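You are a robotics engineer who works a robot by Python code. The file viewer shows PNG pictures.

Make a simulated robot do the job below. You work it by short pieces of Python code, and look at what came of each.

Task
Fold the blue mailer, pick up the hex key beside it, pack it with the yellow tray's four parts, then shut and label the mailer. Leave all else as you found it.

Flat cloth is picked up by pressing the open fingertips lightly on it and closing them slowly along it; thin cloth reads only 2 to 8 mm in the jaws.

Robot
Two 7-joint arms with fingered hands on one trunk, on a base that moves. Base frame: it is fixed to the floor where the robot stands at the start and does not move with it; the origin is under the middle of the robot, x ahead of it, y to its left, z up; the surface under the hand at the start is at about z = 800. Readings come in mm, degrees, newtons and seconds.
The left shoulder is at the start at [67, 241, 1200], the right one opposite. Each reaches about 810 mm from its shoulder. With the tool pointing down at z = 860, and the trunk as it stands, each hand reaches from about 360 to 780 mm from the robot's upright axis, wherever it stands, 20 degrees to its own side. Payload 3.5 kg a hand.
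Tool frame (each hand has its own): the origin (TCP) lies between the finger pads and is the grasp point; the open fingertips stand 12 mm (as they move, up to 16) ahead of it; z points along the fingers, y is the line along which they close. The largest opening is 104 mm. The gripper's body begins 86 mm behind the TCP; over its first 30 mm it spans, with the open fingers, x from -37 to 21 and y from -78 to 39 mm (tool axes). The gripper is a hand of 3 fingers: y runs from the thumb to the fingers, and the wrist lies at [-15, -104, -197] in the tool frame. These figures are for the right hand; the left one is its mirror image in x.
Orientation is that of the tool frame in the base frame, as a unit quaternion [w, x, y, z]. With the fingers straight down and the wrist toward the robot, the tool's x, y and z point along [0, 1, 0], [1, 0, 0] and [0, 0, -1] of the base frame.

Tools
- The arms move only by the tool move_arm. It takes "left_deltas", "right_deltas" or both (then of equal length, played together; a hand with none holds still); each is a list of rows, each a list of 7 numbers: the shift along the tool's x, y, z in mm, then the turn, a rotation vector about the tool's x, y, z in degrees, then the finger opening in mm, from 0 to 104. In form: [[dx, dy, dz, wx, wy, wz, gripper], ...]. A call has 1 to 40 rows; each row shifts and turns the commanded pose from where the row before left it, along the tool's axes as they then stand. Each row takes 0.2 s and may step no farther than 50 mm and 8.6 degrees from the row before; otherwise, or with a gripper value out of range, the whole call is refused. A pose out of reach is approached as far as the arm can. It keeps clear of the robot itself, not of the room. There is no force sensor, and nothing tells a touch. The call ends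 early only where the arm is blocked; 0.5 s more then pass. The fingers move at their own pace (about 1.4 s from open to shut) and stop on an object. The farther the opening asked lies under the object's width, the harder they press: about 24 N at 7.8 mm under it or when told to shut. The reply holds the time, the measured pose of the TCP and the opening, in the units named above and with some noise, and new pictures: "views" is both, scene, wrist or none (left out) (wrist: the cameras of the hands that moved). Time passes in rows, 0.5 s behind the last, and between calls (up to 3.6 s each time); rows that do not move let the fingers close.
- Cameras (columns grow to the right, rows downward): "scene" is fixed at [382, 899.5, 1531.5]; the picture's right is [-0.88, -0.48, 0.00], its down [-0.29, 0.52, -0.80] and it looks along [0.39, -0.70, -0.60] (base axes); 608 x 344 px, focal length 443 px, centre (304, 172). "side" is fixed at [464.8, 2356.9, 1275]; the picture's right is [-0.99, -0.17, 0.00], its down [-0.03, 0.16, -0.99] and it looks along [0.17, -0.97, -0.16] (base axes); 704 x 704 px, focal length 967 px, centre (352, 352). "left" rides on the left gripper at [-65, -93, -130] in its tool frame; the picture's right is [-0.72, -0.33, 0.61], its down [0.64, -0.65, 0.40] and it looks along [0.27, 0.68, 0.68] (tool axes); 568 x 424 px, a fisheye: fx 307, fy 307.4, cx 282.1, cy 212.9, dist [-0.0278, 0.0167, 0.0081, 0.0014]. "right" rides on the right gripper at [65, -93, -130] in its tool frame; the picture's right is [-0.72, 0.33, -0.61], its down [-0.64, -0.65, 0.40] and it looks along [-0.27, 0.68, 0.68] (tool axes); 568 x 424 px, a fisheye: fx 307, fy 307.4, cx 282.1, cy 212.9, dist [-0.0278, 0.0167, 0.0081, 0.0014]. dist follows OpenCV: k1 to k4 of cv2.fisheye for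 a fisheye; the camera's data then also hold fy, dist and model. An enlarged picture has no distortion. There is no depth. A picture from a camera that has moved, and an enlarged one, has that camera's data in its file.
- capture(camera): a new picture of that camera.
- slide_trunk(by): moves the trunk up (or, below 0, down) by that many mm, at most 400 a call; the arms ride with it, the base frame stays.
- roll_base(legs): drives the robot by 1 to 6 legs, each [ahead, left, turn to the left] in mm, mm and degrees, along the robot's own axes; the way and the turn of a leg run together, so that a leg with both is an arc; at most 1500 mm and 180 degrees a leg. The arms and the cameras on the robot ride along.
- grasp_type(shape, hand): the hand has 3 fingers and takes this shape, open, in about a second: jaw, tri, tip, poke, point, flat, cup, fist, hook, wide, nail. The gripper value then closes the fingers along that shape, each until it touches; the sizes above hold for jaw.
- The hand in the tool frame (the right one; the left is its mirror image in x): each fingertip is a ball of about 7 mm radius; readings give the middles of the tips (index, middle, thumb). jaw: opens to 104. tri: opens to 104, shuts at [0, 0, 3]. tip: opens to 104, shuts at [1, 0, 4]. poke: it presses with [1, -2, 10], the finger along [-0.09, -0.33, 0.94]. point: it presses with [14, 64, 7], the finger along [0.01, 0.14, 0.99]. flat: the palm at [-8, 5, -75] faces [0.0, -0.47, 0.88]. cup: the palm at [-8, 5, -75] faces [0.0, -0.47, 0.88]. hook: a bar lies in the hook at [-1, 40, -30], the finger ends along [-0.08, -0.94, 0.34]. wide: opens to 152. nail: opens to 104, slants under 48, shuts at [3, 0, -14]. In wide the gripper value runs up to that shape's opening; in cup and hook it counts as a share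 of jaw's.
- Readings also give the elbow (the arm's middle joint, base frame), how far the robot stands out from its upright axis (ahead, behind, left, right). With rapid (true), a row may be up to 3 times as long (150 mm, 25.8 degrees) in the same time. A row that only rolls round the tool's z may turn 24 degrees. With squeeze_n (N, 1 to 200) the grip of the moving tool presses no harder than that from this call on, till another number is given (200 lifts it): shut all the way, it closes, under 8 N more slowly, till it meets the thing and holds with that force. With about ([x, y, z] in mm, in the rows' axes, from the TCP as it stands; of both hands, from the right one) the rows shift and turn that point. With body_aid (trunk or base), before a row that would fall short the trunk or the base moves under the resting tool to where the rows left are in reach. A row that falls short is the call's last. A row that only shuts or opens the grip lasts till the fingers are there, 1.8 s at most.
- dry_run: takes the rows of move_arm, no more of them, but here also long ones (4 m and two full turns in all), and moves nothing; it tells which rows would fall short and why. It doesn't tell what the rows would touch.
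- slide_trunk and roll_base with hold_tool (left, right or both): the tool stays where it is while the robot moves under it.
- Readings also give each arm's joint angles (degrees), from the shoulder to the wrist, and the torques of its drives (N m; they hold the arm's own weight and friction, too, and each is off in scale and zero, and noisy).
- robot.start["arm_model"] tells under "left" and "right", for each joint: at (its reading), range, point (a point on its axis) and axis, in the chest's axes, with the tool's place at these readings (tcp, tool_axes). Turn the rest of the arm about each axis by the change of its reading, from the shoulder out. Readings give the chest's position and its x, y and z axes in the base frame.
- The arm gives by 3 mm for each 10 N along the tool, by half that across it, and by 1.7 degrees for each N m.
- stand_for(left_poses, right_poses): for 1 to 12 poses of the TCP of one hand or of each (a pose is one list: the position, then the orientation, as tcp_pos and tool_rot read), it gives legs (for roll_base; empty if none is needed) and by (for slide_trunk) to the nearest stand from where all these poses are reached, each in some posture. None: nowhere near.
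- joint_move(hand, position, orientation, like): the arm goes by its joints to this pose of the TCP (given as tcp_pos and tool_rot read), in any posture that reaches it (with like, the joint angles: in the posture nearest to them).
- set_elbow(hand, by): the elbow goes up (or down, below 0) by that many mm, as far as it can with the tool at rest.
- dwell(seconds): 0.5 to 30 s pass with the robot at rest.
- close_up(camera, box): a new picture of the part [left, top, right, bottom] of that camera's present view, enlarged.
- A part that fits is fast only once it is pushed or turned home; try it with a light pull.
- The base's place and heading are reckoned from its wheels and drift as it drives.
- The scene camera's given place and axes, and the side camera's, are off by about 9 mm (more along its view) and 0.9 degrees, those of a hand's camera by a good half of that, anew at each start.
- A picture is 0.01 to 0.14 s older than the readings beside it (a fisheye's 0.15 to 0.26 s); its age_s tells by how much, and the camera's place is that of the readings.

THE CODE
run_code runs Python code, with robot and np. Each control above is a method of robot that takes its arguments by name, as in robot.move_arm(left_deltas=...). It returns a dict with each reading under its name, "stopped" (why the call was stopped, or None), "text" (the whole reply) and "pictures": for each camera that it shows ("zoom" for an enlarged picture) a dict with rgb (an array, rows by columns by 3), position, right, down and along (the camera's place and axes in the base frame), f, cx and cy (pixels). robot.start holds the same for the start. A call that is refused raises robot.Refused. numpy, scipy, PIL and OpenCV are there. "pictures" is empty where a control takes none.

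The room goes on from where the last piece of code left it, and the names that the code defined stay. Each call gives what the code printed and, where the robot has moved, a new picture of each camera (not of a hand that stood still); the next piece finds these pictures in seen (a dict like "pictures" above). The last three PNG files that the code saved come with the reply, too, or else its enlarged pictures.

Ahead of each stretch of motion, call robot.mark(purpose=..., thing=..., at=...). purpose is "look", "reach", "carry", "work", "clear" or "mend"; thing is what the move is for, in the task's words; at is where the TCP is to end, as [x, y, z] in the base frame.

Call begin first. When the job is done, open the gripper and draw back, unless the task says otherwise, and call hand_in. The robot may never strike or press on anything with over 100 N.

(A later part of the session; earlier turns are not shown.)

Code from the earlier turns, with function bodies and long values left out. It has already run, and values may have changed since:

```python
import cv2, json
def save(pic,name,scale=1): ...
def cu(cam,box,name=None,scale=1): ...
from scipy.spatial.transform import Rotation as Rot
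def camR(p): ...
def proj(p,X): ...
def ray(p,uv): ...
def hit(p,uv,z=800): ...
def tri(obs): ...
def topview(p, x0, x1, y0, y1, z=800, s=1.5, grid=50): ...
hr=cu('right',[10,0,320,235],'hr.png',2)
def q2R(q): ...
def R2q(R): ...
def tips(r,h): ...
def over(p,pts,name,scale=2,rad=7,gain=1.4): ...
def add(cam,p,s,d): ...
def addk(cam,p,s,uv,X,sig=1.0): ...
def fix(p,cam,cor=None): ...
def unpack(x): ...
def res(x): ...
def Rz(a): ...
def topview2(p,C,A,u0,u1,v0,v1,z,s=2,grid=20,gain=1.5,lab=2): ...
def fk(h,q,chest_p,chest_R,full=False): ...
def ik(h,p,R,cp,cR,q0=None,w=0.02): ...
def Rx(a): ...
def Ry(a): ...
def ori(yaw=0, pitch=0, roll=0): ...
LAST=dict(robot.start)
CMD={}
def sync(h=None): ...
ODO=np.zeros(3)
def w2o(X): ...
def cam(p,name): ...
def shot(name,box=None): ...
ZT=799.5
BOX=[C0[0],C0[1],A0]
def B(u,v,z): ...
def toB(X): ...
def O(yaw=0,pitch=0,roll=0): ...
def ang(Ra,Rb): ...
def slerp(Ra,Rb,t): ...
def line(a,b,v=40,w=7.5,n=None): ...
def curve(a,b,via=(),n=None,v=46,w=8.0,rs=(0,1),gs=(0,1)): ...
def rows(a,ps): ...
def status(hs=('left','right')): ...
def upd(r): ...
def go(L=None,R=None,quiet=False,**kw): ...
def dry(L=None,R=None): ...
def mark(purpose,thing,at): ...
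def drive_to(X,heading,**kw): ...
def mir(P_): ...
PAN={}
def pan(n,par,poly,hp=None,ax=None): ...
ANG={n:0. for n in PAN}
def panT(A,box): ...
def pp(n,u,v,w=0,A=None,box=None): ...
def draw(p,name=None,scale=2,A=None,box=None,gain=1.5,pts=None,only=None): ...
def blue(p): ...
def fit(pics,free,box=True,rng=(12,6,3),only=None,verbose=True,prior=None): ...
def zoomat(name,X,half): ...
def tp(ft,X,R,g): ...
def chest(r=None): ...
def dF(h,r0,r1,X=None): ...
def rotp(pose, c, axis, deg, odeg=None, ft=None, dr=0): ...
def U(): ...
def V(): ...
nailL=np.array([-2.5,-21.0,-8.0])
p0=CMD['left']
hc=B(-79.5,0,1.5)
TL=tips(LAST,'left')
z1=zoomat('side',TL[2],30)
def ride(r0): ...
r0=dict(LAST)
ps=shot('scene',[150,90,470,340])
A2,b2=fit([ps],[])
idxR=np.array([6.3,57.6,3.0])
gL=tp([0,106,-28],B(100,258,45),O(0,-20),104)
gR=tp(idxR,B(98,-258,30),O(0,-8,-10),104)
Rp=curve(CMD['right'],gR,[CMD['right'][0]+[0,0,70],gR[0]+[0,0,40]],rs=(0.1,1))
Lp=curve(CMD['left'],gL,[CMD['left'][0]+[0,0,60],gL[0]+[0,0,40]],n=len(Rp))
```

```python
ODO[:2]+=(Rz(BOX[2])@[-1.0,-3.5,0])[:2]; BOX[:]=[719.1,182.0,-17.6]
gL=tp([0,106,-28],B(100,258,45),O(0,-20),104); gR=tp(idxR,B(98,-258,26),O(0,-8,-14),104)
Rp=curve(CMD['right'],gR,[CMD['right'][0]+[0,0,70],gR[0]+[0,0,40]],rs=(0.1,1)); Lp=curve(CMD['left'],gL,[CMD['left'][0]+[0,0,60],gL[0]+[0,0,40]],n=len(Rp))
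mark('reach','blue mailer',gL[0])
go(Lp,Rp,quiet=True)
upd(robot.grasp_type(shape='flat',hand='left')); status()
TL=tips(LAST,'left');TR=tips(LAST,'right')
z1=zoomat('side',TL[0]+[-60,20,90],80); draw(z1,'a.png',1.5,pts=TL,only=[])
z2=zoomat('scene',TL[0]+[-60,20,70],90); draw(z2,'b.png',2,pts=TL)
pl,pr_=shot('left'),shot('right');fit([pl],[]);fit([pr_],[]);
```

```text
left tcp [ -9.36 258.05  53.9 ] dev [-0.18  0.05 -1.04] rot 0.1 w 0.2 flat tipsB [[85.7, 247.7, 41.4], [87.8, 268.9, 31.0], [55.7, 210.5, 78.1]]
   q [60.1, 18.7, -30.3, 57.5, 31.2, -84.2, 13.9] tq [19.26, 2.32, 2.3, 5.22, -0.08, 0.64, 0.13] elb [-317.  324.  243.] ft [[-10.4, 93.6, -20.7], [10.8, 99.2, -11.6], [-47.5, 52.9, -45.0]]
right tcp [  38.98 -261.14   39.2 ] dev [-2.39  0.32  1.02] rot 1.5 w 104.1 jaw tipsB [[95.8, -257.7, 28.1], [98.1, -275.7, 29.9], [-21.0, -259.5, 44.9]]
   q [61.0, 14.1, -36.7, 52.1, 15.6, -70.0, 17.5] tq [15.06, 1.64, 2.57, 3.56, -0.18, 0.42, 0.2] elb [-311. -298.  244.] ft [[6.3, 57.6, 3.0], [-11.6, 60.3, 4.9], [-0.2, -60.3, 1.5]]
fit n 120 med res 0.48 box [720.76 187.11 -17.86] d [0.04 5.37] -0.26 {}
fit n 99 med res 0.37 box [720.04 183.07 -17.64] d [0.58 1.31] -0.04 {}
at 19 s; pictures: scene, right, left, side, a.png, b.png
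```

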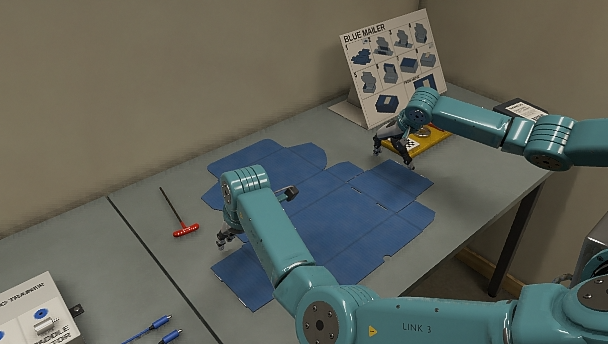

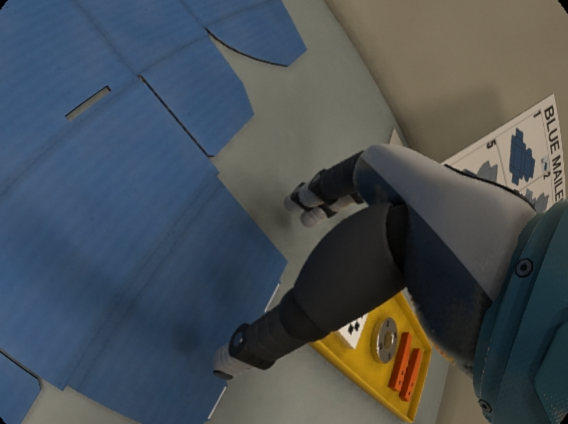

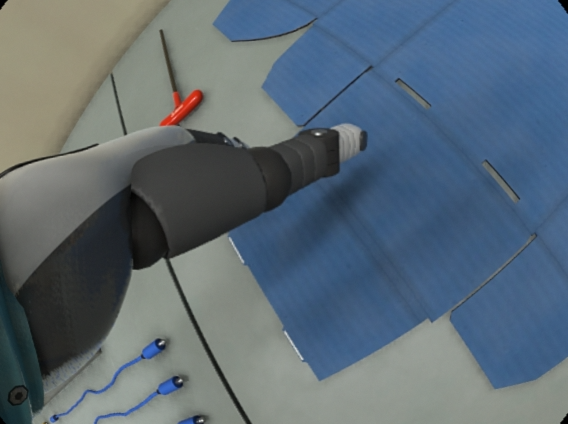

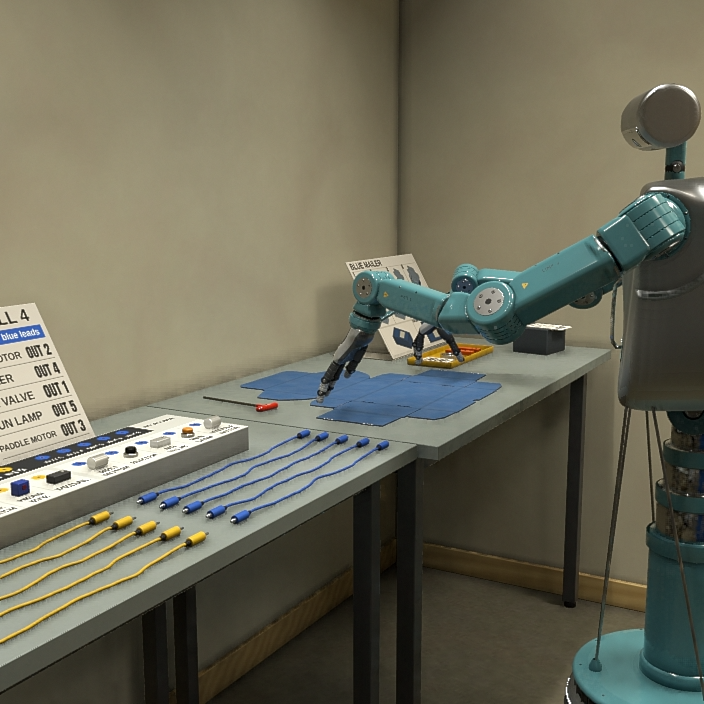

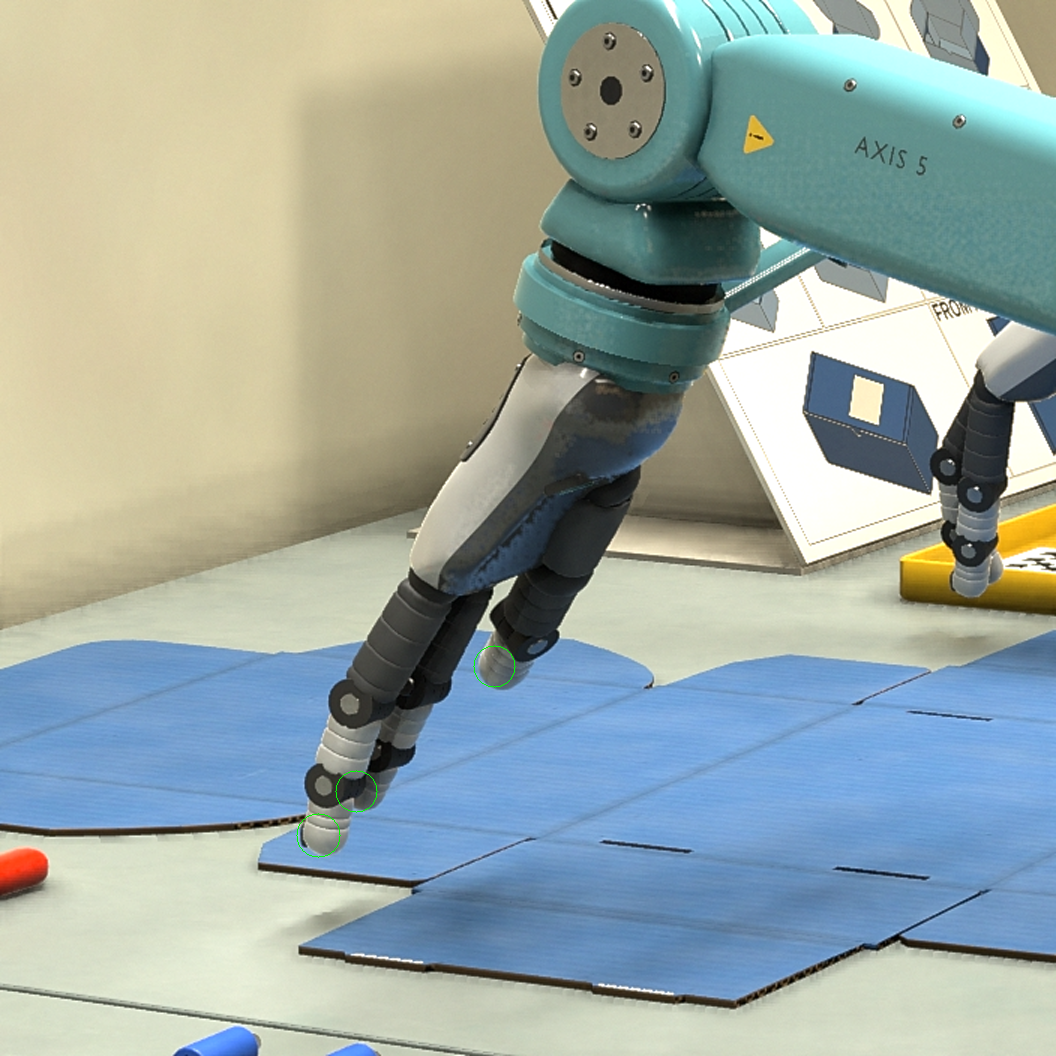

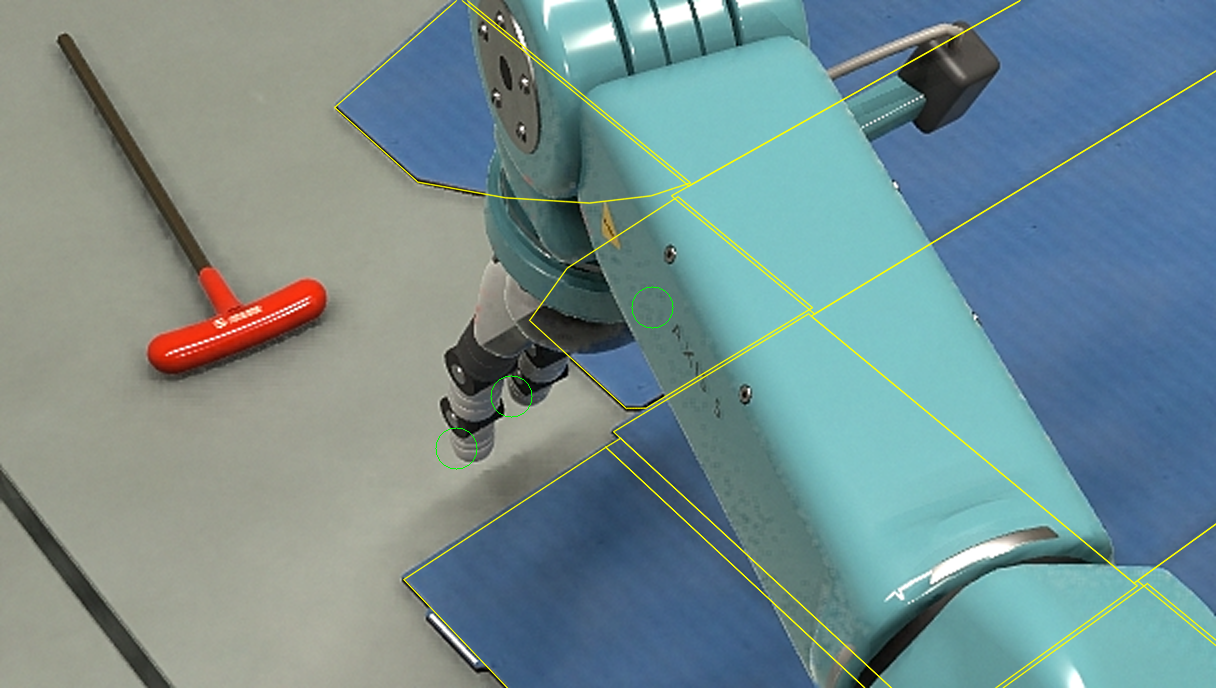

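```python
BOX[:]=[720.0,183.5,-17.65]; sync()
midL=np.array([10.8,99.2,-11.6])
def trans(p,d): return (p[0]+Rz(BOX[2])@np.array(d,float),p[1],p[2])
aL=tp(midL,B(94,264,14),O(0,-20),104); bL=tp(midL,B(90,264,7.0),O(0,-20),104)
aR=tp(idxR,B(93,-258,14),O(0,-8,-14),104); bR=tp(idxR,B(90,-258,6.8),O(0,-8,-14),104)
Lp=line(CMD['left'],aL,n=2)+[bL,trans(bL,[-6,0,0]),trans(bL,[-16,0,0])]; Rp=line(CMD['right'],aR,n=2)+[bR,trans(bR,[-6,0,0]),trans(bR,[-16,0,0])]
mark('carry','blue mailer',trans(bL,[-208,0,0])[0])
go(Lp,Rp)
ps=shot('scene',[150,90,470,340]); A2,b2=fit([ps],[],rng=(20,10,5,3)); draw(ps,'a.png',box=b2)
```

```text
left tcp [-21.39 252.92  28.1 ] dev [ 1.79 -0.28 -1.93] rot 0.1 w 0.2 flat tipsB [[74.0, 241.3, 16.0], [85.8, 262.7, 10.9], [48.1, 211.3, 52.8]]
   q [56.0, 19.4, -30.3, 60.5, 30.6, -82.8, 15.1] tq [19.45, 1.44, 2.0, 4.72, 0.11, 0.54, 0.05] elb [-326.  325.  230.] ft [[-11.6, 93.8, -21.2], [9.8, 106.6, -20.4], [-41.6, 56.9, -47.0]]
right tcp [  16.23 -263.06   18.5 ] dev [-1.15 -1.61 -0.48] rot 0.4 w 103.1 jaw tipsB [[74.9, -260.3, 7.8], [74.0, -276.9, 11.5], [-43.7, -261.3, 25.0]]
   q [56.2, 15.8, -37.3, 58.5, 14.0, -72.0, 19.7] tq [14.12, 1.54, 2.8, 2.95, -0.07, 0.12, 0.18] elb [-327. -307.  223.] ft [[5.6, 59.4, 1.7], [-11.4, 58.7, 2.2], [-0.2, -60.3, 1.5]]
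fit n 330 med res 0.19 box [716.75 184.24 -18.74] d [-3.32 -0.28] -1.09 {}
at 20 s; pictures: scene, right, left, side, a.png
```

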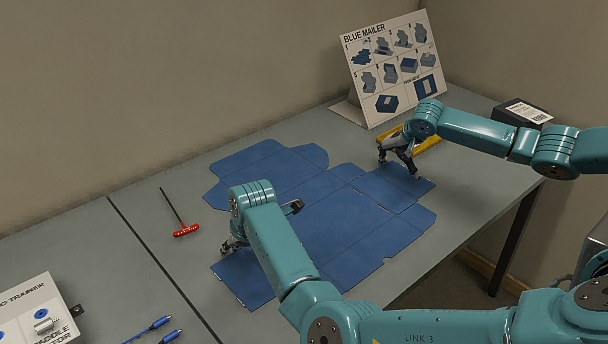

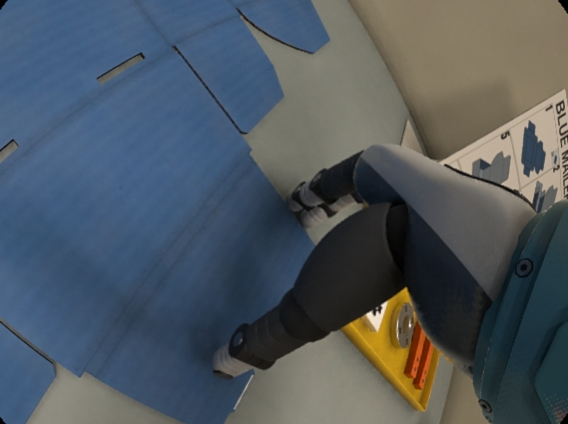

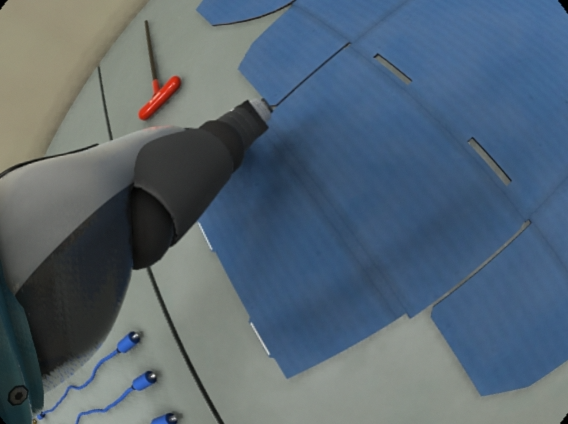

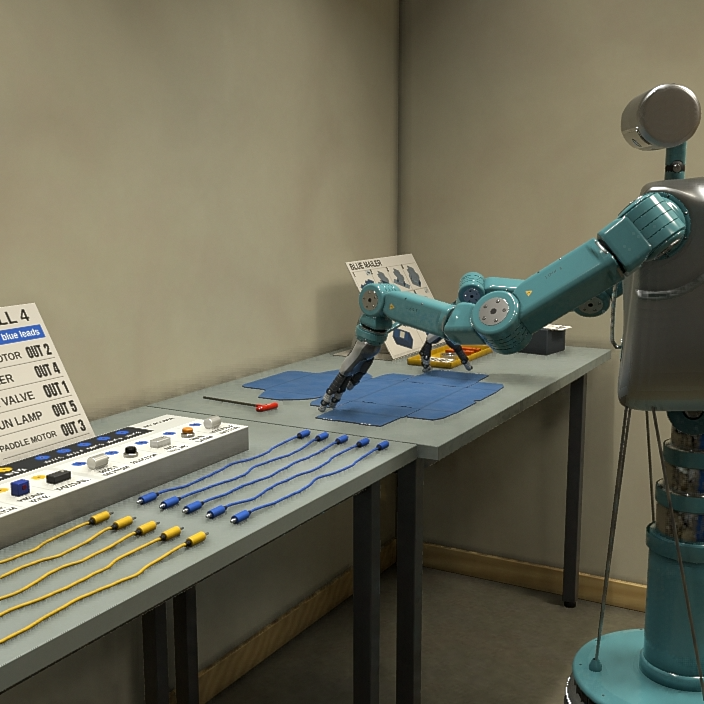

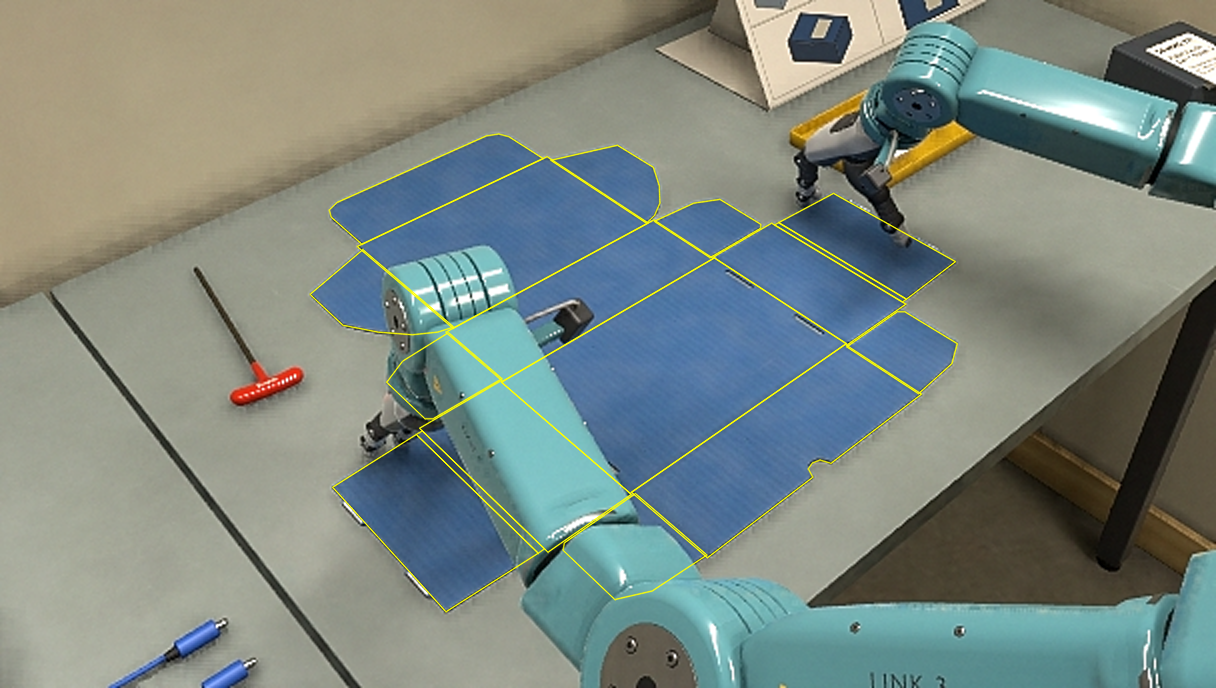

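```python
midL=np.array([9.8,106.6,-20.4]); idxL=np.array([-11.6,93.8,-21.2]); thbL=np.array([-41.6,56.9,-47.0])
l0=trans(CMD['left'],[1,0,-4.3]); r0_=CMD['right']
n=10; ss=[(lambda t:0.4*t+0.6*t*t*(3-2*t))((i+1)/n) for i in range(n)]
Lp=[l0]+[trans(l0,[-200*s,0,0]) for s in ss]; Rp=[r0_]+[trans(r0_,[-198*s,0,0]) for s in ss]
dry(Lp,Rp)
go(Lp,Rp)
BOX[:]=b2; BOX[:2]=(B(-198,0,0)[:2]).tolist()
ps=shot('scene',[220,120,560,344]); A2,b2=fit([ps],[],rng=(20,10,5,3)); draw(ps,'a.png',box=b2)
pl,pr_=shot('left'),shot('right');fit([pl],[]);fit([pr_],[]);
```

```text
dry 11 rows: every row is in reach
left fingertips at the last pose, as now bent (base frame): [[673.0, 451.0, 812.0], [691.0, 468.0, 808.0], [639.0, 432.0, 850.0]]
right fingertips at the last pose, as now bent (base frame): [[525.0, -26.0, 806.0], [519.0, -42.0, 809.0], [412.0, 8.0, 824.0]]
left tcp [-222.4   253.71   24.  ] dev [-0.21  0.51 -1.73] rot 0.5 w 0.2 flat tipsB [[-126.6, 242.9, 13.7], [-116.2, 265.2, 6.4], [-153.1, 212.0, 49.3]]
   q [20.8, 38.6, -24.0, 118.9, 32.7, -95.9, 36.0] tq [8.97, 4.65, 2.19, 3.31, 0.21, -0.09, 0.02] elb [-479.  420.  171.] ft [[-10.6, 93.7, -22.3], [11.7, 106.0, -18.9], [-41.6, 56.9, -47.0]]
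right tcp [-182.34 -262.02   18.8 ] dev [-1.72 -0.56 -0.18] rot 0.5 w 100.4 jaw tipsB [[-123.8, -258.4, 7.7], [-124.5, -275.8, 11.9], [-242.3, -260.3, 25.1]]
   q [25.0, 35.8, -34.9, 116.9, 11.4, -92.9, 36.0] tq [7.05, 4.3, 3.43, 2.03, -0.08, -0.02, 0.17] elb [-467. -406.  166.] ft [[6.5, 59.3, 2.0], [-11.4, 58.7, 2.2], [-0.2, -60.3, 1.5]]
fit n 294 med res 0.25 box [526.64 244.03 -18.53] d [-1.25 -4.46] 0.22 {}
fit n 120 med res 0.38 box [529.66 248.51 -18.62] d [0.17 0.75] 0.13 {}
fit n 94 med res 0.34 box [528.57 245.48 -18.47] d [ 0.12 -2.47] 0.27 {}
at 23 s; pictures: scene, right, left, side, a.png
```

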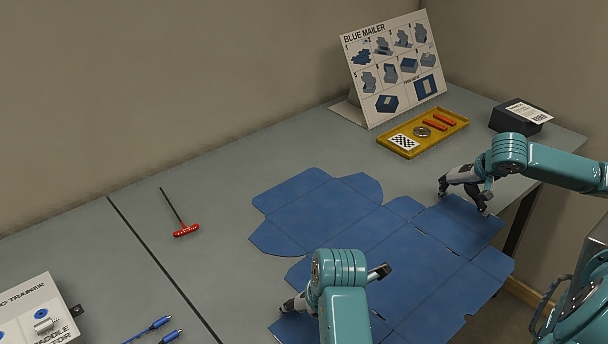

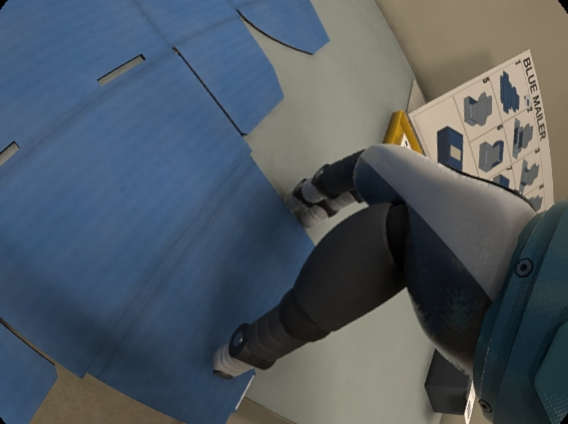

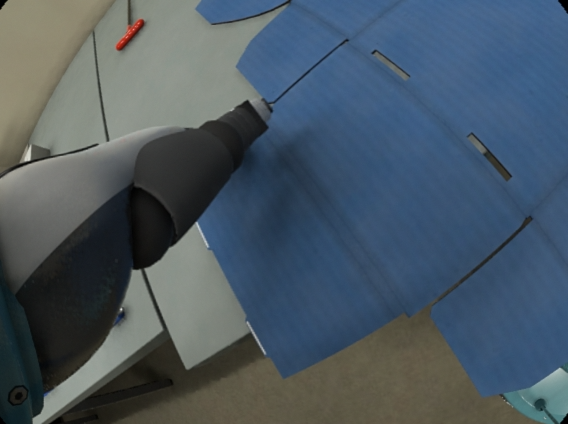

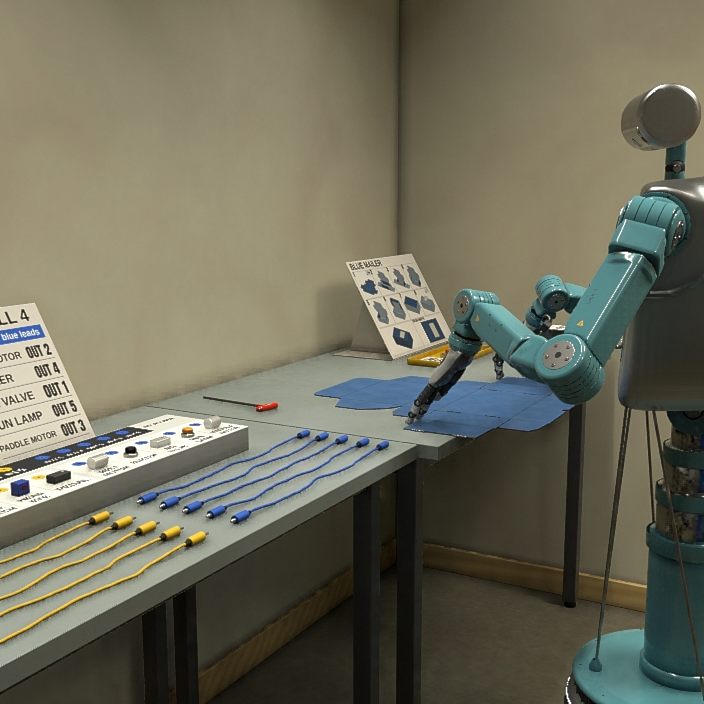

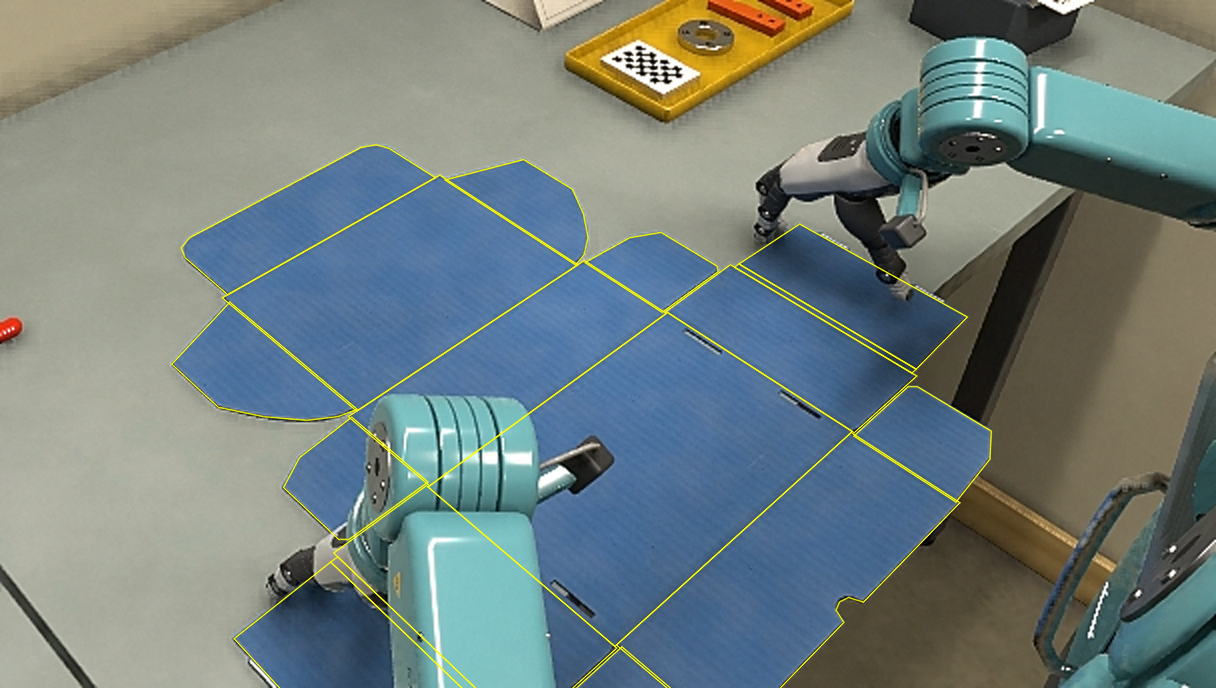

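```python
BOX[:]=[528.6,246.3,-18.55]
pl,pr_=shot('left'),shot('right')
# table edge
E=[toB(hit(cam(hr,'right') if False else fix(hr,'right'),np.array(uv)/2,800)) for uv in [(2,527),(438,1133)]]; print(E)
print('robot in box',toB([*LAST['robot x, y, heading'][:2],0]))
cp,cR_=chest()
def tryik(h,poses,lab=None,q0=None):
    q=LAST[h+'_joint angles'] if q0 is None else q0; cp,cR_=chest()
    for i,p in enumerate(poses):
        q,e=ik(h,p[0],p[1],cp,cR_,q); pts=fk(h,q,cp,cR_,True)[2]
        print(lab[i] if lab else i,'err %.1f'%e,np.round(q).astype(int),'elb',toB(pts[3]).round(),'wr',toB(pts[5]).round())
    return q
def Kpt(th,r,off,v): 
    t=np.radians(th); return B(81.5+r*np.cos(t)+off*np.sin(t),v,1.5+r*np.sin(t)-off*np.cos(t))
for sgn,nm in((1,'pron'),(-1,'sup')):
    ps_=[tp(midL,B(200,225,40),O(-90,28),104),tp(midL,B(200,105,45),O(-90,30),104)]
    for th in (30,50,70,90,110,125):
        roll=(th-10) if sgn>0 else -min(90,max(0,(th-30)*2))
        ps_.append(tp(midL,Kpt(th,125,9,105),O(-90,38,-roll),104))
    print(nm,toB(ps_[5][0]+ps_[5][1]@thbL)-toB(ps_[5][0]+ps_[5][1]@midL)); tryik('left',ps_)
```

```text
[array([-38.52, -21.8 ,   0.5 ]), array([ -41.62, -261.95,    0.5 ])]
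robot in box [-426.83   -6.42 -799.5 ]
pron [-18.42  55.54  48.95]
0 err 68.7 [  64   24  -25   11   94  -80 -121] elb [-115.  346.  268.] wr [114. 450. 145.]
1 err 48.6 [  64   15  -33   11  103  -77 -117] elb [-103.  296.  259.] wr [137. 354. 127.]
2 err 56.2 [  62   15  -32   11  107  -83 -101] elb [-109.  301.  251.] wr [126. 363. 111.]
3 err 35.3 [ 64  17 -36  11 112 -95 -79] elb [-106.  307.  259.] wr [131. 376. 127.]
4 err 10.9 [  64   18  -40   11  119 -106  -59] elb [-107.  310.  259.] wr [129. 381. 126.]
5 err 0.0 [  50   29  -38   43  130 -103  -26] elb [-163.  364.  215.] wr [101. 380. 123.]
6 err 0.0 [ 39  37 -38  62 139 -96  -4] elb [-211.  400.  200.] wr [ 56. 380. 115.]
7 err 0.0 [ 34  40 -39  69 145 -93   8] elb [-237.  416.  195.] wr [ 24. 380. 100.]
sup [  9.64  55.54 -51.4 ]
0 err 68.7 [  64   24  -25   11   94  -80 -121] elb [-115.  346.  268.] wr [114. 450. 145.]
1 err 48.6 [  64   15  -33   11  103  -77 -117] elb [-103.  296.  259.] wr [137. 354. 127.]
2 err 54.0 [  61   14  -28   11  105  -79 -120] elb [-109.  298.  250.] wr [125. 357. 108.]
3 err 26.5 [  63   15  -24   11  109  -80 -155] elb [-106.  302.  256.] wr [131. 365. 121.]
4 err 19.7 [  45   12    7   47   90  -85 -170] elb [-160.  303.  188.] wr [108. 371. 144.]
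5 err 19.6 [  35   10   12   66   90  -89 -170] elb [-199.  295.  155.] wr [ 69. 374. 154.]
6 err 11.8 [  28    8   17   75   90  -93 -170] elb [-232.  286.  134.] wr [ 33. 377. 141.]
7 err 11.9 [  23    7   19   81   90  -95 -170] elb [-258.  279.  121.] wr [  4. 378. 128.]
at 23 s; pictures: none, as the robot has not moved
```

```python
def chain(pts,rs,step=8):
    out=[]
    for i in range(len(pts)-1):
        a,b=np.array(pts[i],float),np.array(pts[i+1],float); n=max(1,int(np.linalg.norm(b-a)/step))
        for k in range(n+1): out.append(np.r_[a+(b-a)*k/n,rs[i]+(rs[i+1]-rs[i])*k/n])
    return out
def handS(h,shape,g=104):
    S={}
    S['palm']=chain([(12,22,-82),(14,-10,-105),(14,-40,-120)],[13,16,26])+chain([(-6,20,-74),(0,-10,-98),(5,-40,-115)],[14,16,24])
    S['wrist']=chain([(15,-68,-149),(15,-104,-197)],[39,42],15); S['cam']=[np.array([-65,-93,-130,20.])]+chain([(-60,-93,-135),(-10,-75,-160)],[8,8])
    if shape=='flat':
        S['mid']=chain([(11,31,-77),(9.8,106.6,-20.4)],[9,7]); S['idx']=chain([(-10,27,-67),(-11.6,93.8,-21.2)],[9,7]); S['thb']=chain([(-12,-28,-88),(-32,10,-68),(-41.6,56.9,-47)],[16,11,8])
    else:
        k=g/104.
        def li(a,b): return np.array(a)*k+np.array(b)*(1-k)
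        S['mid']=chain([(11,31,-77),li((11,63,-40),(11,33,-30)),li((11,65,-11),(11,19,-6)),li((11,59,4),(11,7,4))],[9,8,7.3,7])
        S['idx']=chain([(-10,27,-67),li((-7,44,-37.5),(-7,25,-32)),li((-6,52,-14),(-6,15,-10)),li((-6,58,3),(-6,7,4))],[9,8,7.3,7])
        S['thb']=chain([(0,-31,-84),li((0,-43,-50),(0,-25,-47)),li((0,-52,-17),(0,-15,-15)),li((0,-59,2),(0,-8,3))],[16,11,9,8])
    S={k:np.array(v) for k,v in S.items()}
    if h=='right':
        for v in S.values(): v[:,0]*=-1
    return S
def polydist(Q,poly):
    ins=np.array([cv2.pointPolygonTest(poly.astype(np.float32),(float(q[0]),float(q[1])),True) for q in Q]); return np.maximum(0,-ins)
TE_P=B(-38.5,-21.8,0); TE_N=Rz(BOX[2]-0.75)[:,0]   # table edge point and inward normal (odometry frame)
def clear(h,shape,pose,A=None,box=None,lim=10,other=None):
    T=panT(A or ANG,box or BOX); out={}
    for k,S in handS(h,shape,pose[2]).items():
        X=S[:,:3]@pose[1].T+pose[0]; r=S[:,3]
        for n,d in PAN.items():
            R,t=T[n]; Q=(X-t)@R
            if np.abs(Q[:,2]).min()>lim+50: continue
            dd=np.hypot(polydist(Q,d['poly']),np.maximum(np.abs(Q[:,2])-1.5,0))-r; i=dd.argmin()
            if dd[i]<lim: out[k+':'+n]=round(float(dd[i]),1)
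        dt=np.hypot(np.maximum(0,-(X-TE_P)@TE_N),np.maximum(0,np.maximum(X[:,2]-ZT,ZT-30-X[:,2])))-r
        if dt.min()<lim: out[k+':table']=round(float(dt.min()),1)
        if other:
            for k2,S2 in handS(other[0],other[1],other[2][2]).items():
                X2=S2[:,:3]@other[2][1].T+other[2][0]; D=np.linalg.norm(X[:,None]-X2[None],axis=2)-r[:,None]-S2[None,:,3]
                if D.min()<lim+10: out[k+':o_'+k2]=round(float(D.min()),1)
    return out
def tilted(t,A=None):
    # blank tipped by t degrees about the table's edge
    A=dict(A or ANG); ue=toB(TE_P)[0]; A['ty']=-t; d=-ue; c,s=np.cos(np.radians(t)),np.sin(np.radians(t)); A['dz']=d*s
    return A,[*B(ue+d*c,0,0)[:2],BOX[2]]
At,bt=tilted(20)
ps_=[tp(midL,B(150,232,42),O(-72,28),104),tp(midL,B(158,170,42),O(-76,29),104),tp(midL,B(165,108,44),O(-80,30),104)]
tryik('left',ps_)
for p in ps_: print(clear('left','flat',p,At,bt))
ps2=[]; 
for th,r,yw,pi,ro in ((30,88,-80,36,5),(45,98,-82,38,25),(60,110,-86,38,45),(75,120,-90,38,62),(90,122,-92,38,78),(105,125,-92,38,92),(120,128,-92,38,105)):
    p=tp(midL,Kpt(th,r,9,105),O(yw,pi,0),104); Rr=Rot.from_rotvec(-V()*np.radians(ro)).as_matrix()@O(yw,pi,0); p=tp(midL,Kpt(th,r,9,105),Rr,104); ps2.append(p)
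    print(th,clear('left','flat',p,dict(ANG,K=th)))
tryik('left',ps2)
thR=np.array([-0.4,-59.0,2.3]); midR=np.array([-11.4,58.5,3.8])
hp=tp(thR,B(-71,-105,10),O(62,0,-14),104); print(toB(hp[0]+hp[1]@idxR),toB(hp[0]+hp[1]@midR)); tryik('right',[hp])
for th in(110,120,130): print(th,clear('right','jaw',hp,dict(ANG,K=th),lim=40))
```

```text
0 err 3.4 [  56   25    1   12   80  -87 -117] elb [-140.  365.  244.] wr [ 68. 487. 102.]
1 err 3.6 [  58   20   -1   11   80  -85 -117] elb [-126.  336.  244.] wr [ 93. 431.  97.]
2 err 6.7 [  59   14   -4   11   81  -82 -116] elb [-115.  306.  244.] wr [114. 372.  97.]
{'thb:IL': 0.7}
{'thb:KEL': 2.6, 'thb:IL': 9.9}
{'palm:KEL': -0.1, 'cam:IL': -1.0, 'mid:KEL': 5.9, 'idx:KEL': 6.5, 'thb:KEL': 1.2}
30 {'palm:KEL': -13.7, 'palm:table': 1.1, 'wrist:table': -2.7, 'cam:IL': -5.9, 'cam:table': -20.0, 'mid:K': -1.7, 'mid:lid': -1.1, 'mid:KEL': -7.2, 'mid:DL': -1.3, 'idx:K': -4.0, 'idx:KEL': -8.2, 'thb:KEL': -11.0, 'thb:table': -6.7}
45 {'palm:KEL': -6.2, 'wrist:table': 9.3, 'cam:IL': 1.4, 'cam:table': -20.0, 'mid:K': 5.8, 'mid:lid': -0.1, 'mid:KEL': 3.8, 'mid:DL': -1.1, 'idx:K': -0.6, 'idx:lid': 4.4, 'idx:KEL': -1.0, 'idx:DL': 6.1, 'thb:KEL': -8.5, 'thb:table': 3.8}
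60 {'palm:KEL': 8.4, 'cam:table': -17.4, 'mid:lid': 0.4, 'mid:DL': -0.3, 'idx:K': 2.4, 'idx:lid': 1.8, 'idx:KEL': 3.1, 'idx:DL': 2.0, 'thb:KEL': -5.5}
75 {'mid:lid': 0.5, 'mid:DL': 0.5, 'idx:lid': 2.8, 'idx:DL': 3.1, 'thb:KEL': -2.7}
90 {'mid:lid': 0.5, 'mid:DL': 0.7, 'idx:lid': 3.2, 'idx:DL': 3.6, 'thb:KEL': -1.4}
105 {'mid:lid': 0.5, 'mid:DL': 0.7, 'idx:lid': 2.8, 'idx:DL': 3.2, 'thb:KEL': -2.2}
120 {'mid:lid': 0.5, 'mid:DL': 0.7, 'idx:lid': 2.1, 'idx:DL': 2.5, 'thb:KEL': -4.0}
0 err 17.4 [  56   15  -20   12  104  -79 -125] elb [-124.  303.  228.] wr [ 96. 367.  68.]
1 err 18.0 [  57   15  -16   11  105  -80 -144] elb [-122.  303.  232.] wr [100. 368.  75.]
2 err 10.4 [  59   15  -13   11  104  -84 -162] elb [-115.  306.  244.] wr [114. 374.  98.]
3 err 0.0 [  51   18  -11   34  106  -85 -165] elb [-144.  325.  213.] wr [115. 380. 124.]
4 err 0.0 [  39   20   -6   56  105  -83 -170] elb [-190.  336.  175.] wr [ 84. 380. 140.]
5 err 14.1 [  30   10   14   75   90  -91 -170] elb [-226.  293.  139.] wr [ 41. 376. 155.]
6 err 36.3 [  22    8   17   90   90  -91 -170] elb [-262.  285.  121.] wr [ -1. 372. 171.]
[-21.85   0.92   7.7 ] [-6.09 -6.43 11.21]
0 err 0.0 [ 29  30 -58 123  20 -70   2] elb [-242. -377.  154.] wr [-122. -129.  207.]
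110 {'mid:base': 0.9, 'mid:table': 3.9, 'idx:base': -2.2, 'idx:table': 0.8, 'thb:base': -0.8, 'thb:F': 4.4, 'thb:FER': 18.8, 'thb:SR': 18.2, 'thb:table': 25.4}
120 {'wrist:lid': 32.2, 'wrist:tuck': 31.3, 'wrist:DR': 33.1, 'mid:base': 0.9, 'mid:table': 3.9, 'idx:base': -2.2, 'idx:table': 0.8, 'thb:base': -0.8, 'thb:F': 4.4, 'thb:FER': 18.8, 'thb:SR': 18.2, 'thb:table': 25.4}
130 {'palm:lid': 9.7, 'palm:tuck': 29.1, 'palm:DR': 26.5, 'wrist:lid': -10.0, 'wrist:tuck': -15.3, 'wrist:DR': -6.2, 'mid:base': 0.9, 'mid:K': 33.8, 'mid:lid': 23.4, 'mid:table': 3.9, 'idx:base': -2.2, 'idx:table': 0.8, 'thb:base': -0.8, 'thb:F': 4.4, 'thb:FER': 18.8, 'thb:SR': 18.2, 'thb:table': 25.4}
at 23 s; pictures: none, as the robot has not moved
```

```python
At,bt=tilted(26)
ps_=[tp(midL,B(178,222,66),O(-60,32),104),tp(midL,B(185,150,68),O(-66,34),104),tp(midL,B(190,66,70),O(-70,36),104)]
tryik('left',ps_)
for p in ps_: print(toB(p[0]+p[1]@thbL),clear('left','flat',p,At,bt))
ps2=[]
for th,r,yw,pi in ((55,72,-72,36),(65,72,-78,36),(75,72,-84,34),(90,72,-90,32),(105,72,-92,32),(120,72,-92,32),(130,72,-92,32)):
    p=tp(thbL,Kpt(th,r,9.5,108),O(yw,pi),104); ps2.append(p)
    print(th,toB(p[0]+p[1]@thbL),clear('left','flat',p,dict(ANG,K=th)))
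tryik('left',ps2)
lv=tp(thR,B(-73,-60,-4),O(85,14,0),104); print(clear('right','jaw',lv,At,bt)); 
hp=tp(thR,B(12,-55,10),O(82,0,-22),104); print(toB(hp[0]+hp[1]@idxR),toB(hp[0]+hp[1]@midR)); tryik('right',[lv,hp])
for th in(110,120,130): print(th,clear('right','jaw',hp,dict(ANG,K=th),lim=20))
d=dry(ps_+ps2,[lv,lv,lv,hp])
```

```text
0 err 0.1 [ 37  21  13  47  81 -81 -96] elb [-200.  347.  173.] wr [ 46. 461. 104.]
1 err 0.0 [ 42  15   9  42  80 -81 -99] elb [-175.  317.  179.] wr [ 78. 402.  97.]
2 err 0.0 [  45    8    6   38   78  -77 -101] elb [-158.  278.  183.] wr [101. 326.  89.]
[105.36 245.01  62.22] {}
[115.23 180.32  62.26] {'cam:IL': 9.0, 'thb:KEL': 3.2}
[122.6  100.9   62.31] {'palm:KEL': -1.1, 'cam:IL': -20.0, 'thb:K': 6.5, 'thb:KEL': 7.9}
55 [130.58 108.    55.03] {'palm:KEL': 5.6, 'thb:K': -0.7, 'thb:lid': 6.0, 'thb:KEL': -2.2, 'thb:DL': 8.4}
65 [120.54 108.    62.74] {'thb:K': 0.0, 'thb:lid': 6.0, 'thb:KEL': 0.3, 'thb:DL': 8.3}
75 [109.31 108.    68.59] {'thb:K': -0.0, 'thb:lid': 6.0, 'thb:KEL': 1.3, 'thb:DL': 8.1}
90 [ 91.  108.   73.5] {'thb:K': 0.0, 'thb:lid': 6.0, 'thb:KEL': 2.4, 'thb:DL': 8.4}
105 [ 72.04 108.    73.51] {'thb:K': 0.0, 'thb:lid': 6.0, 'thb:KEL': 2.3, 'thb:DL': 8.7}
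120 [ 53.73 108.    68.6 ] {'thb:K': -0.0, 'thb:lid': 6.0, 'thb:KEL': 1.3, 'thb:DL': 8.8}
130 [ 42.5  108.    62.76] {'thb:K': -0.0, 'thb:lid': 6.0, 'thb:KEL': 0.6, 'thb:DL': 8.7}
0 err 1.5 [  57    9    8   13   76  -77 -114] elb [-117.  284.  232.] wr [115. 333.  83.]
1 err 5.8 [  60    9    6   11   76  -81 -115] elb [-110.  284.  242.] wr [123. 331.  94.]
2 err 7.6 [  61    9    3   11   74  -84 -115] elb [-105.  282.  250.] wr [132. 328. 109.]
3 err 5.7 [  63    9    0   11   73  -89 -115] elb [-101.  280.  255.] wr [140. 323. 120.]
4 err 0.0 [  65    8   -1    5   72  -91 -119] elb [-96. 279. 266.] wr [136. 322. 115.]
5 err 7.8 [  64    9   -1    4   72  -92 -121] elb [-97. 280. 263.] wr [129. 325. 104.]
6 err 11.7 [  63    9    0    4   72  -93 -122] elb [-100.  281.  258.] wr [123. 326.  95.]
{'thb:base': 1.1, 'thb:F': 5.1}
[22.34 61.29  6.84] [39.01 59.86 12.73]
0 err 0.0 [ 23  24 -43 110  60 -63 -40] elb [-260. -351.  135.] wr [ -66. -153.  179.]
1 err 0.0 [ 31  15 -49 106  29 -66 -35] elb [-224. -305.  137.] wr [-55. -92. 201.]
110 {'wrist:lid': 13.4, 'wrist:tuck': 17.5, 'mid:base': 2.4, 'mid:table': 5.4, 'idx:base': -3.0, 'idx:table': -0.0, 'thb:base': -0.9, 'thb:table': 2.1}
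120 {'palm:lid': -4.6, 'wrist:lid': -24.8, 'wrist:tuck': -24.5, 'wrist:DR': -8.9, 'mid:base': 2.4, 'mid:K': 14.8, 'mid:lid': 12.9, 'mid:table': 5.4, 'idx:base': -3.0, 'idx:table': -0.0, 'thb:base': -0.9, 'thb:table': 2.1}
130 {'palm:lid': -22.3, 'wrist:lid': -28.3, 'wrist:tuck': -19.8, 'wrist:DR': -6.3, 'cam:lid': -0.8, 'mid:base': 2.4, 'mid:K': 0.6, 'mid:lid': -7.1, 'mid:table': 5.4, 'idx:base': -3.0, 'idx:lid': 16.3, 'idx:table': -0.0, 'thb:base': -0.9, 'thb:lid': 0.8, 'thb:table': 2.1}
dry 10 rows: left hand would fall short: row 5, 6, 7 (row 5: the arm is stretched; short by 6.0 mm and 5.0 degrees; another posture of the arm reaches the last pose; with body_aid the robot looks for a place from which the rows are in reach)
left fingertips at the last pose, as now bent (base frame): [[617.0, 282.0, 860.0], [633.0, 263.0, 864.0], [605.0, 335.0, 861.0]]
right fingertips at the last pose, as now bent (base frame): [[569.0, 298.0, 806.0], [585.0, 291.0, 811.0], [522.0, 189.0, 808.0]]
at 23 s; pictures: scene, side
```

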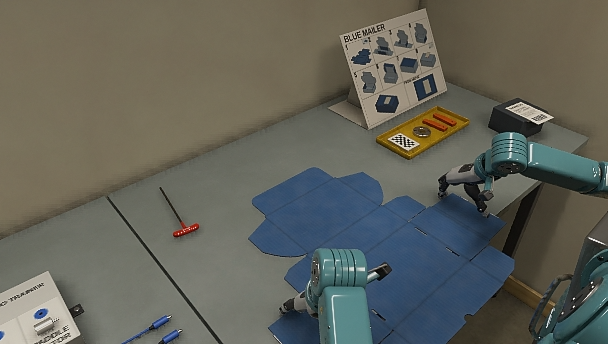

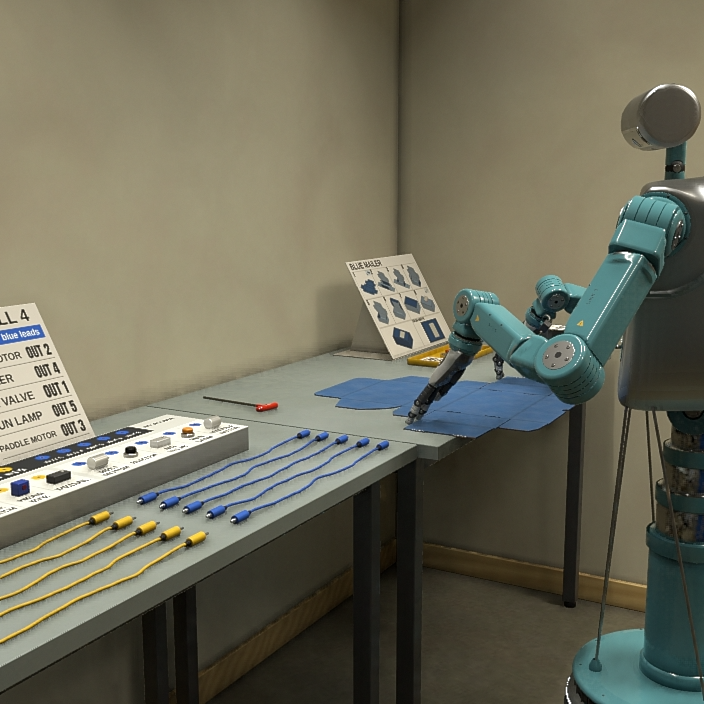

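```python
sync()
preL=tp(midL,B(180,226,56),O(-60,24,-8),104)
ins=[tp(midL,B(186,150,56),O(-66,25,-10),104),tp(midL,B(190,68,56),O(-70,25,-12),104)]
for p in [preL]+ins: print(toB(p[0]+p[1]@thbL),clear('left','flat',p,At,bt))
def lever(t,d=34):
    r=np.radians(t); return tp(thR,B(-39-d*np.cos(r)-11*np.sin(r),-60,-d*np.sin(r)+11*np.cos(r)),O(85,13,0),104)
hv=trans(lever(0),[0,0,8])
Rp=curve(CMD['right'],hv,[trans(CMD['right'],[10,0,60])[0],hv[0]+[0,0,50]],rs=(0.05,1))
Lp=curve(CMD['left'],preL,[trans(CMD['left'],[20,10,60])[0],preL[0]+[0,0,25]],n=len(Rp),rs=(0.05,1))
for i,p in enumerate(Lp):
    c=clear('left','flat',p,lim=4)
    if c: print('L',i,c)
for i,p in enumerate(Rp):
    c=clear('right','jaw',p,lim=4)
    if c: print('R',i,c)
Rp+= [lever(t) for t in (0,6,12,18,23,26)]
d=dry(Lp,Rp)
```

```text
[108.3  249.52  67.2 ] {}
[117.36 181.05  67.98] {'thb:KEL': -3.5}
[124.11 103.92  69.72] {'palm:KEL': -9.9, 'idx:KEL': 8.4, 'thb:K': -1.7, 'thb:KEL': -5.2}
dry 18 rows: every row is in reach
left fingertips at the last pose, as now bent (base frame): [[749.0, 410.0, 854.0], [773.0, 403.0, 853.0], [712.0, 448.0, 866.0]]
right fingertips at the last pose, as now bent (base frame): [[479.0, 321.0, 820.0], [495.0, 314.0, 819.0], [439.0, 212.0, 794.0]]
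at 23 s; pictures: scene, side
```

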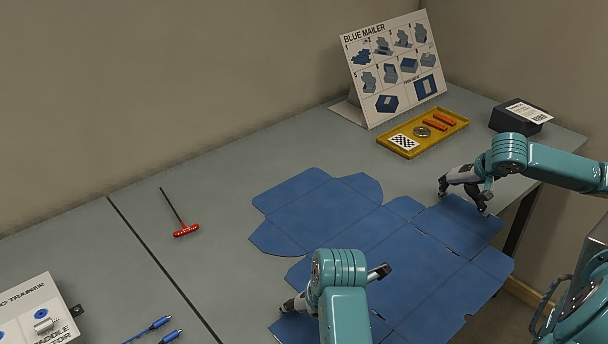

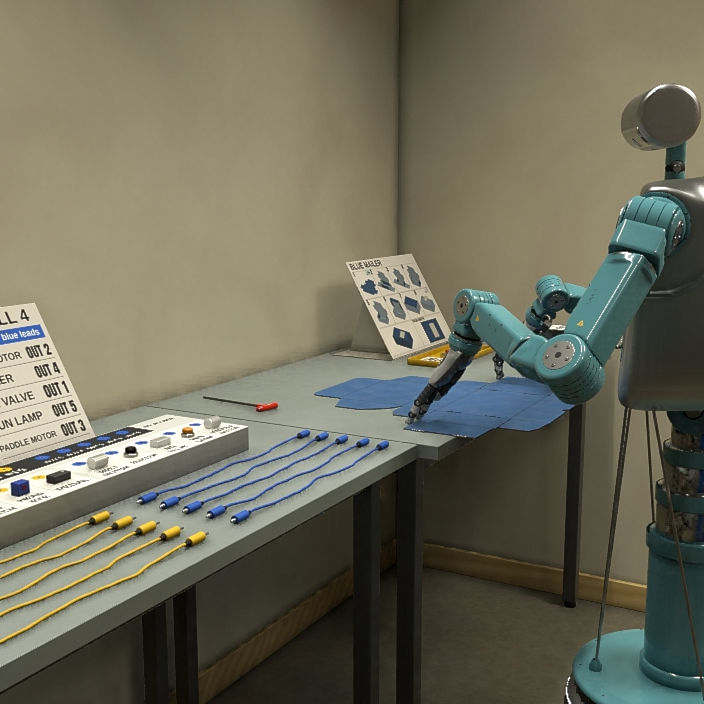

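```python
preL=tp(midL,B(180,226,42),O(-60,24,-8),104); print(clear('left','flat',preL,At,bt))
Lp=curve(CMD['left'],preL,[trans(CMD['left'],[20,10,60])[0],preL[0]+[0,0,25]],n=12,rs=(0.05,1))
mark('work','blue mailer back wall',lever(26)[0])
go(Lp,Rp)
ps=shot('scene',[220,90,560,344]); sd=shot('side',[300,280,600,480])
draw(ps,'a.png',A=At,box=bt); draw(sd,'b.png',1.6,A=At,box=bt)
```

```text
{}
left tcp [119.71 292.37 -16.6 ] dev [ 0.13 -1.61  1.43] rot 0.6 w 0.2 flat tipsB [[157.4, 224.4, 44.2], [181.1, 225.7, 42.3], [109.3, 248.0, 54.8]]
   q [41.5, 30.0, -12.1, 43.5, 95.1, -74.9, -85.4] tq [15.32, 6.45, 1.76, 4.51, 0.9, -0.2, 0.13] elb [-194.  383.  195.] ft [[-10.6, 95.3, -23.4], [10.6, 105.7, -20.2], [-41.6, 56.9, -47.0]]
right tcp [-67.7   -2.57  11.8 ] dev [2.11 0.64 1.3 ] rot 0.6 w 98.1 jaw tipsB [[-69.2, 54.8, 22.1], [-51.0, 53.9, 22.3], [-73.8, -61.2, -2.0]]
   q [32.6, 29.7, -54.7, 110.2, 62.4, -55.6, -32.2] tq [5.67, 3.29, 2.77, 2.33, 0.17, 0.42, 0.18] elb [-227. -375.  160.] ft [[6.8, 57.9, 2.3], [-11.4, 58.7, 2.2], [0.7, -60.5, 0.7]]
at 27 s; pictures: scene, right, left, side, a.png, b.png
```

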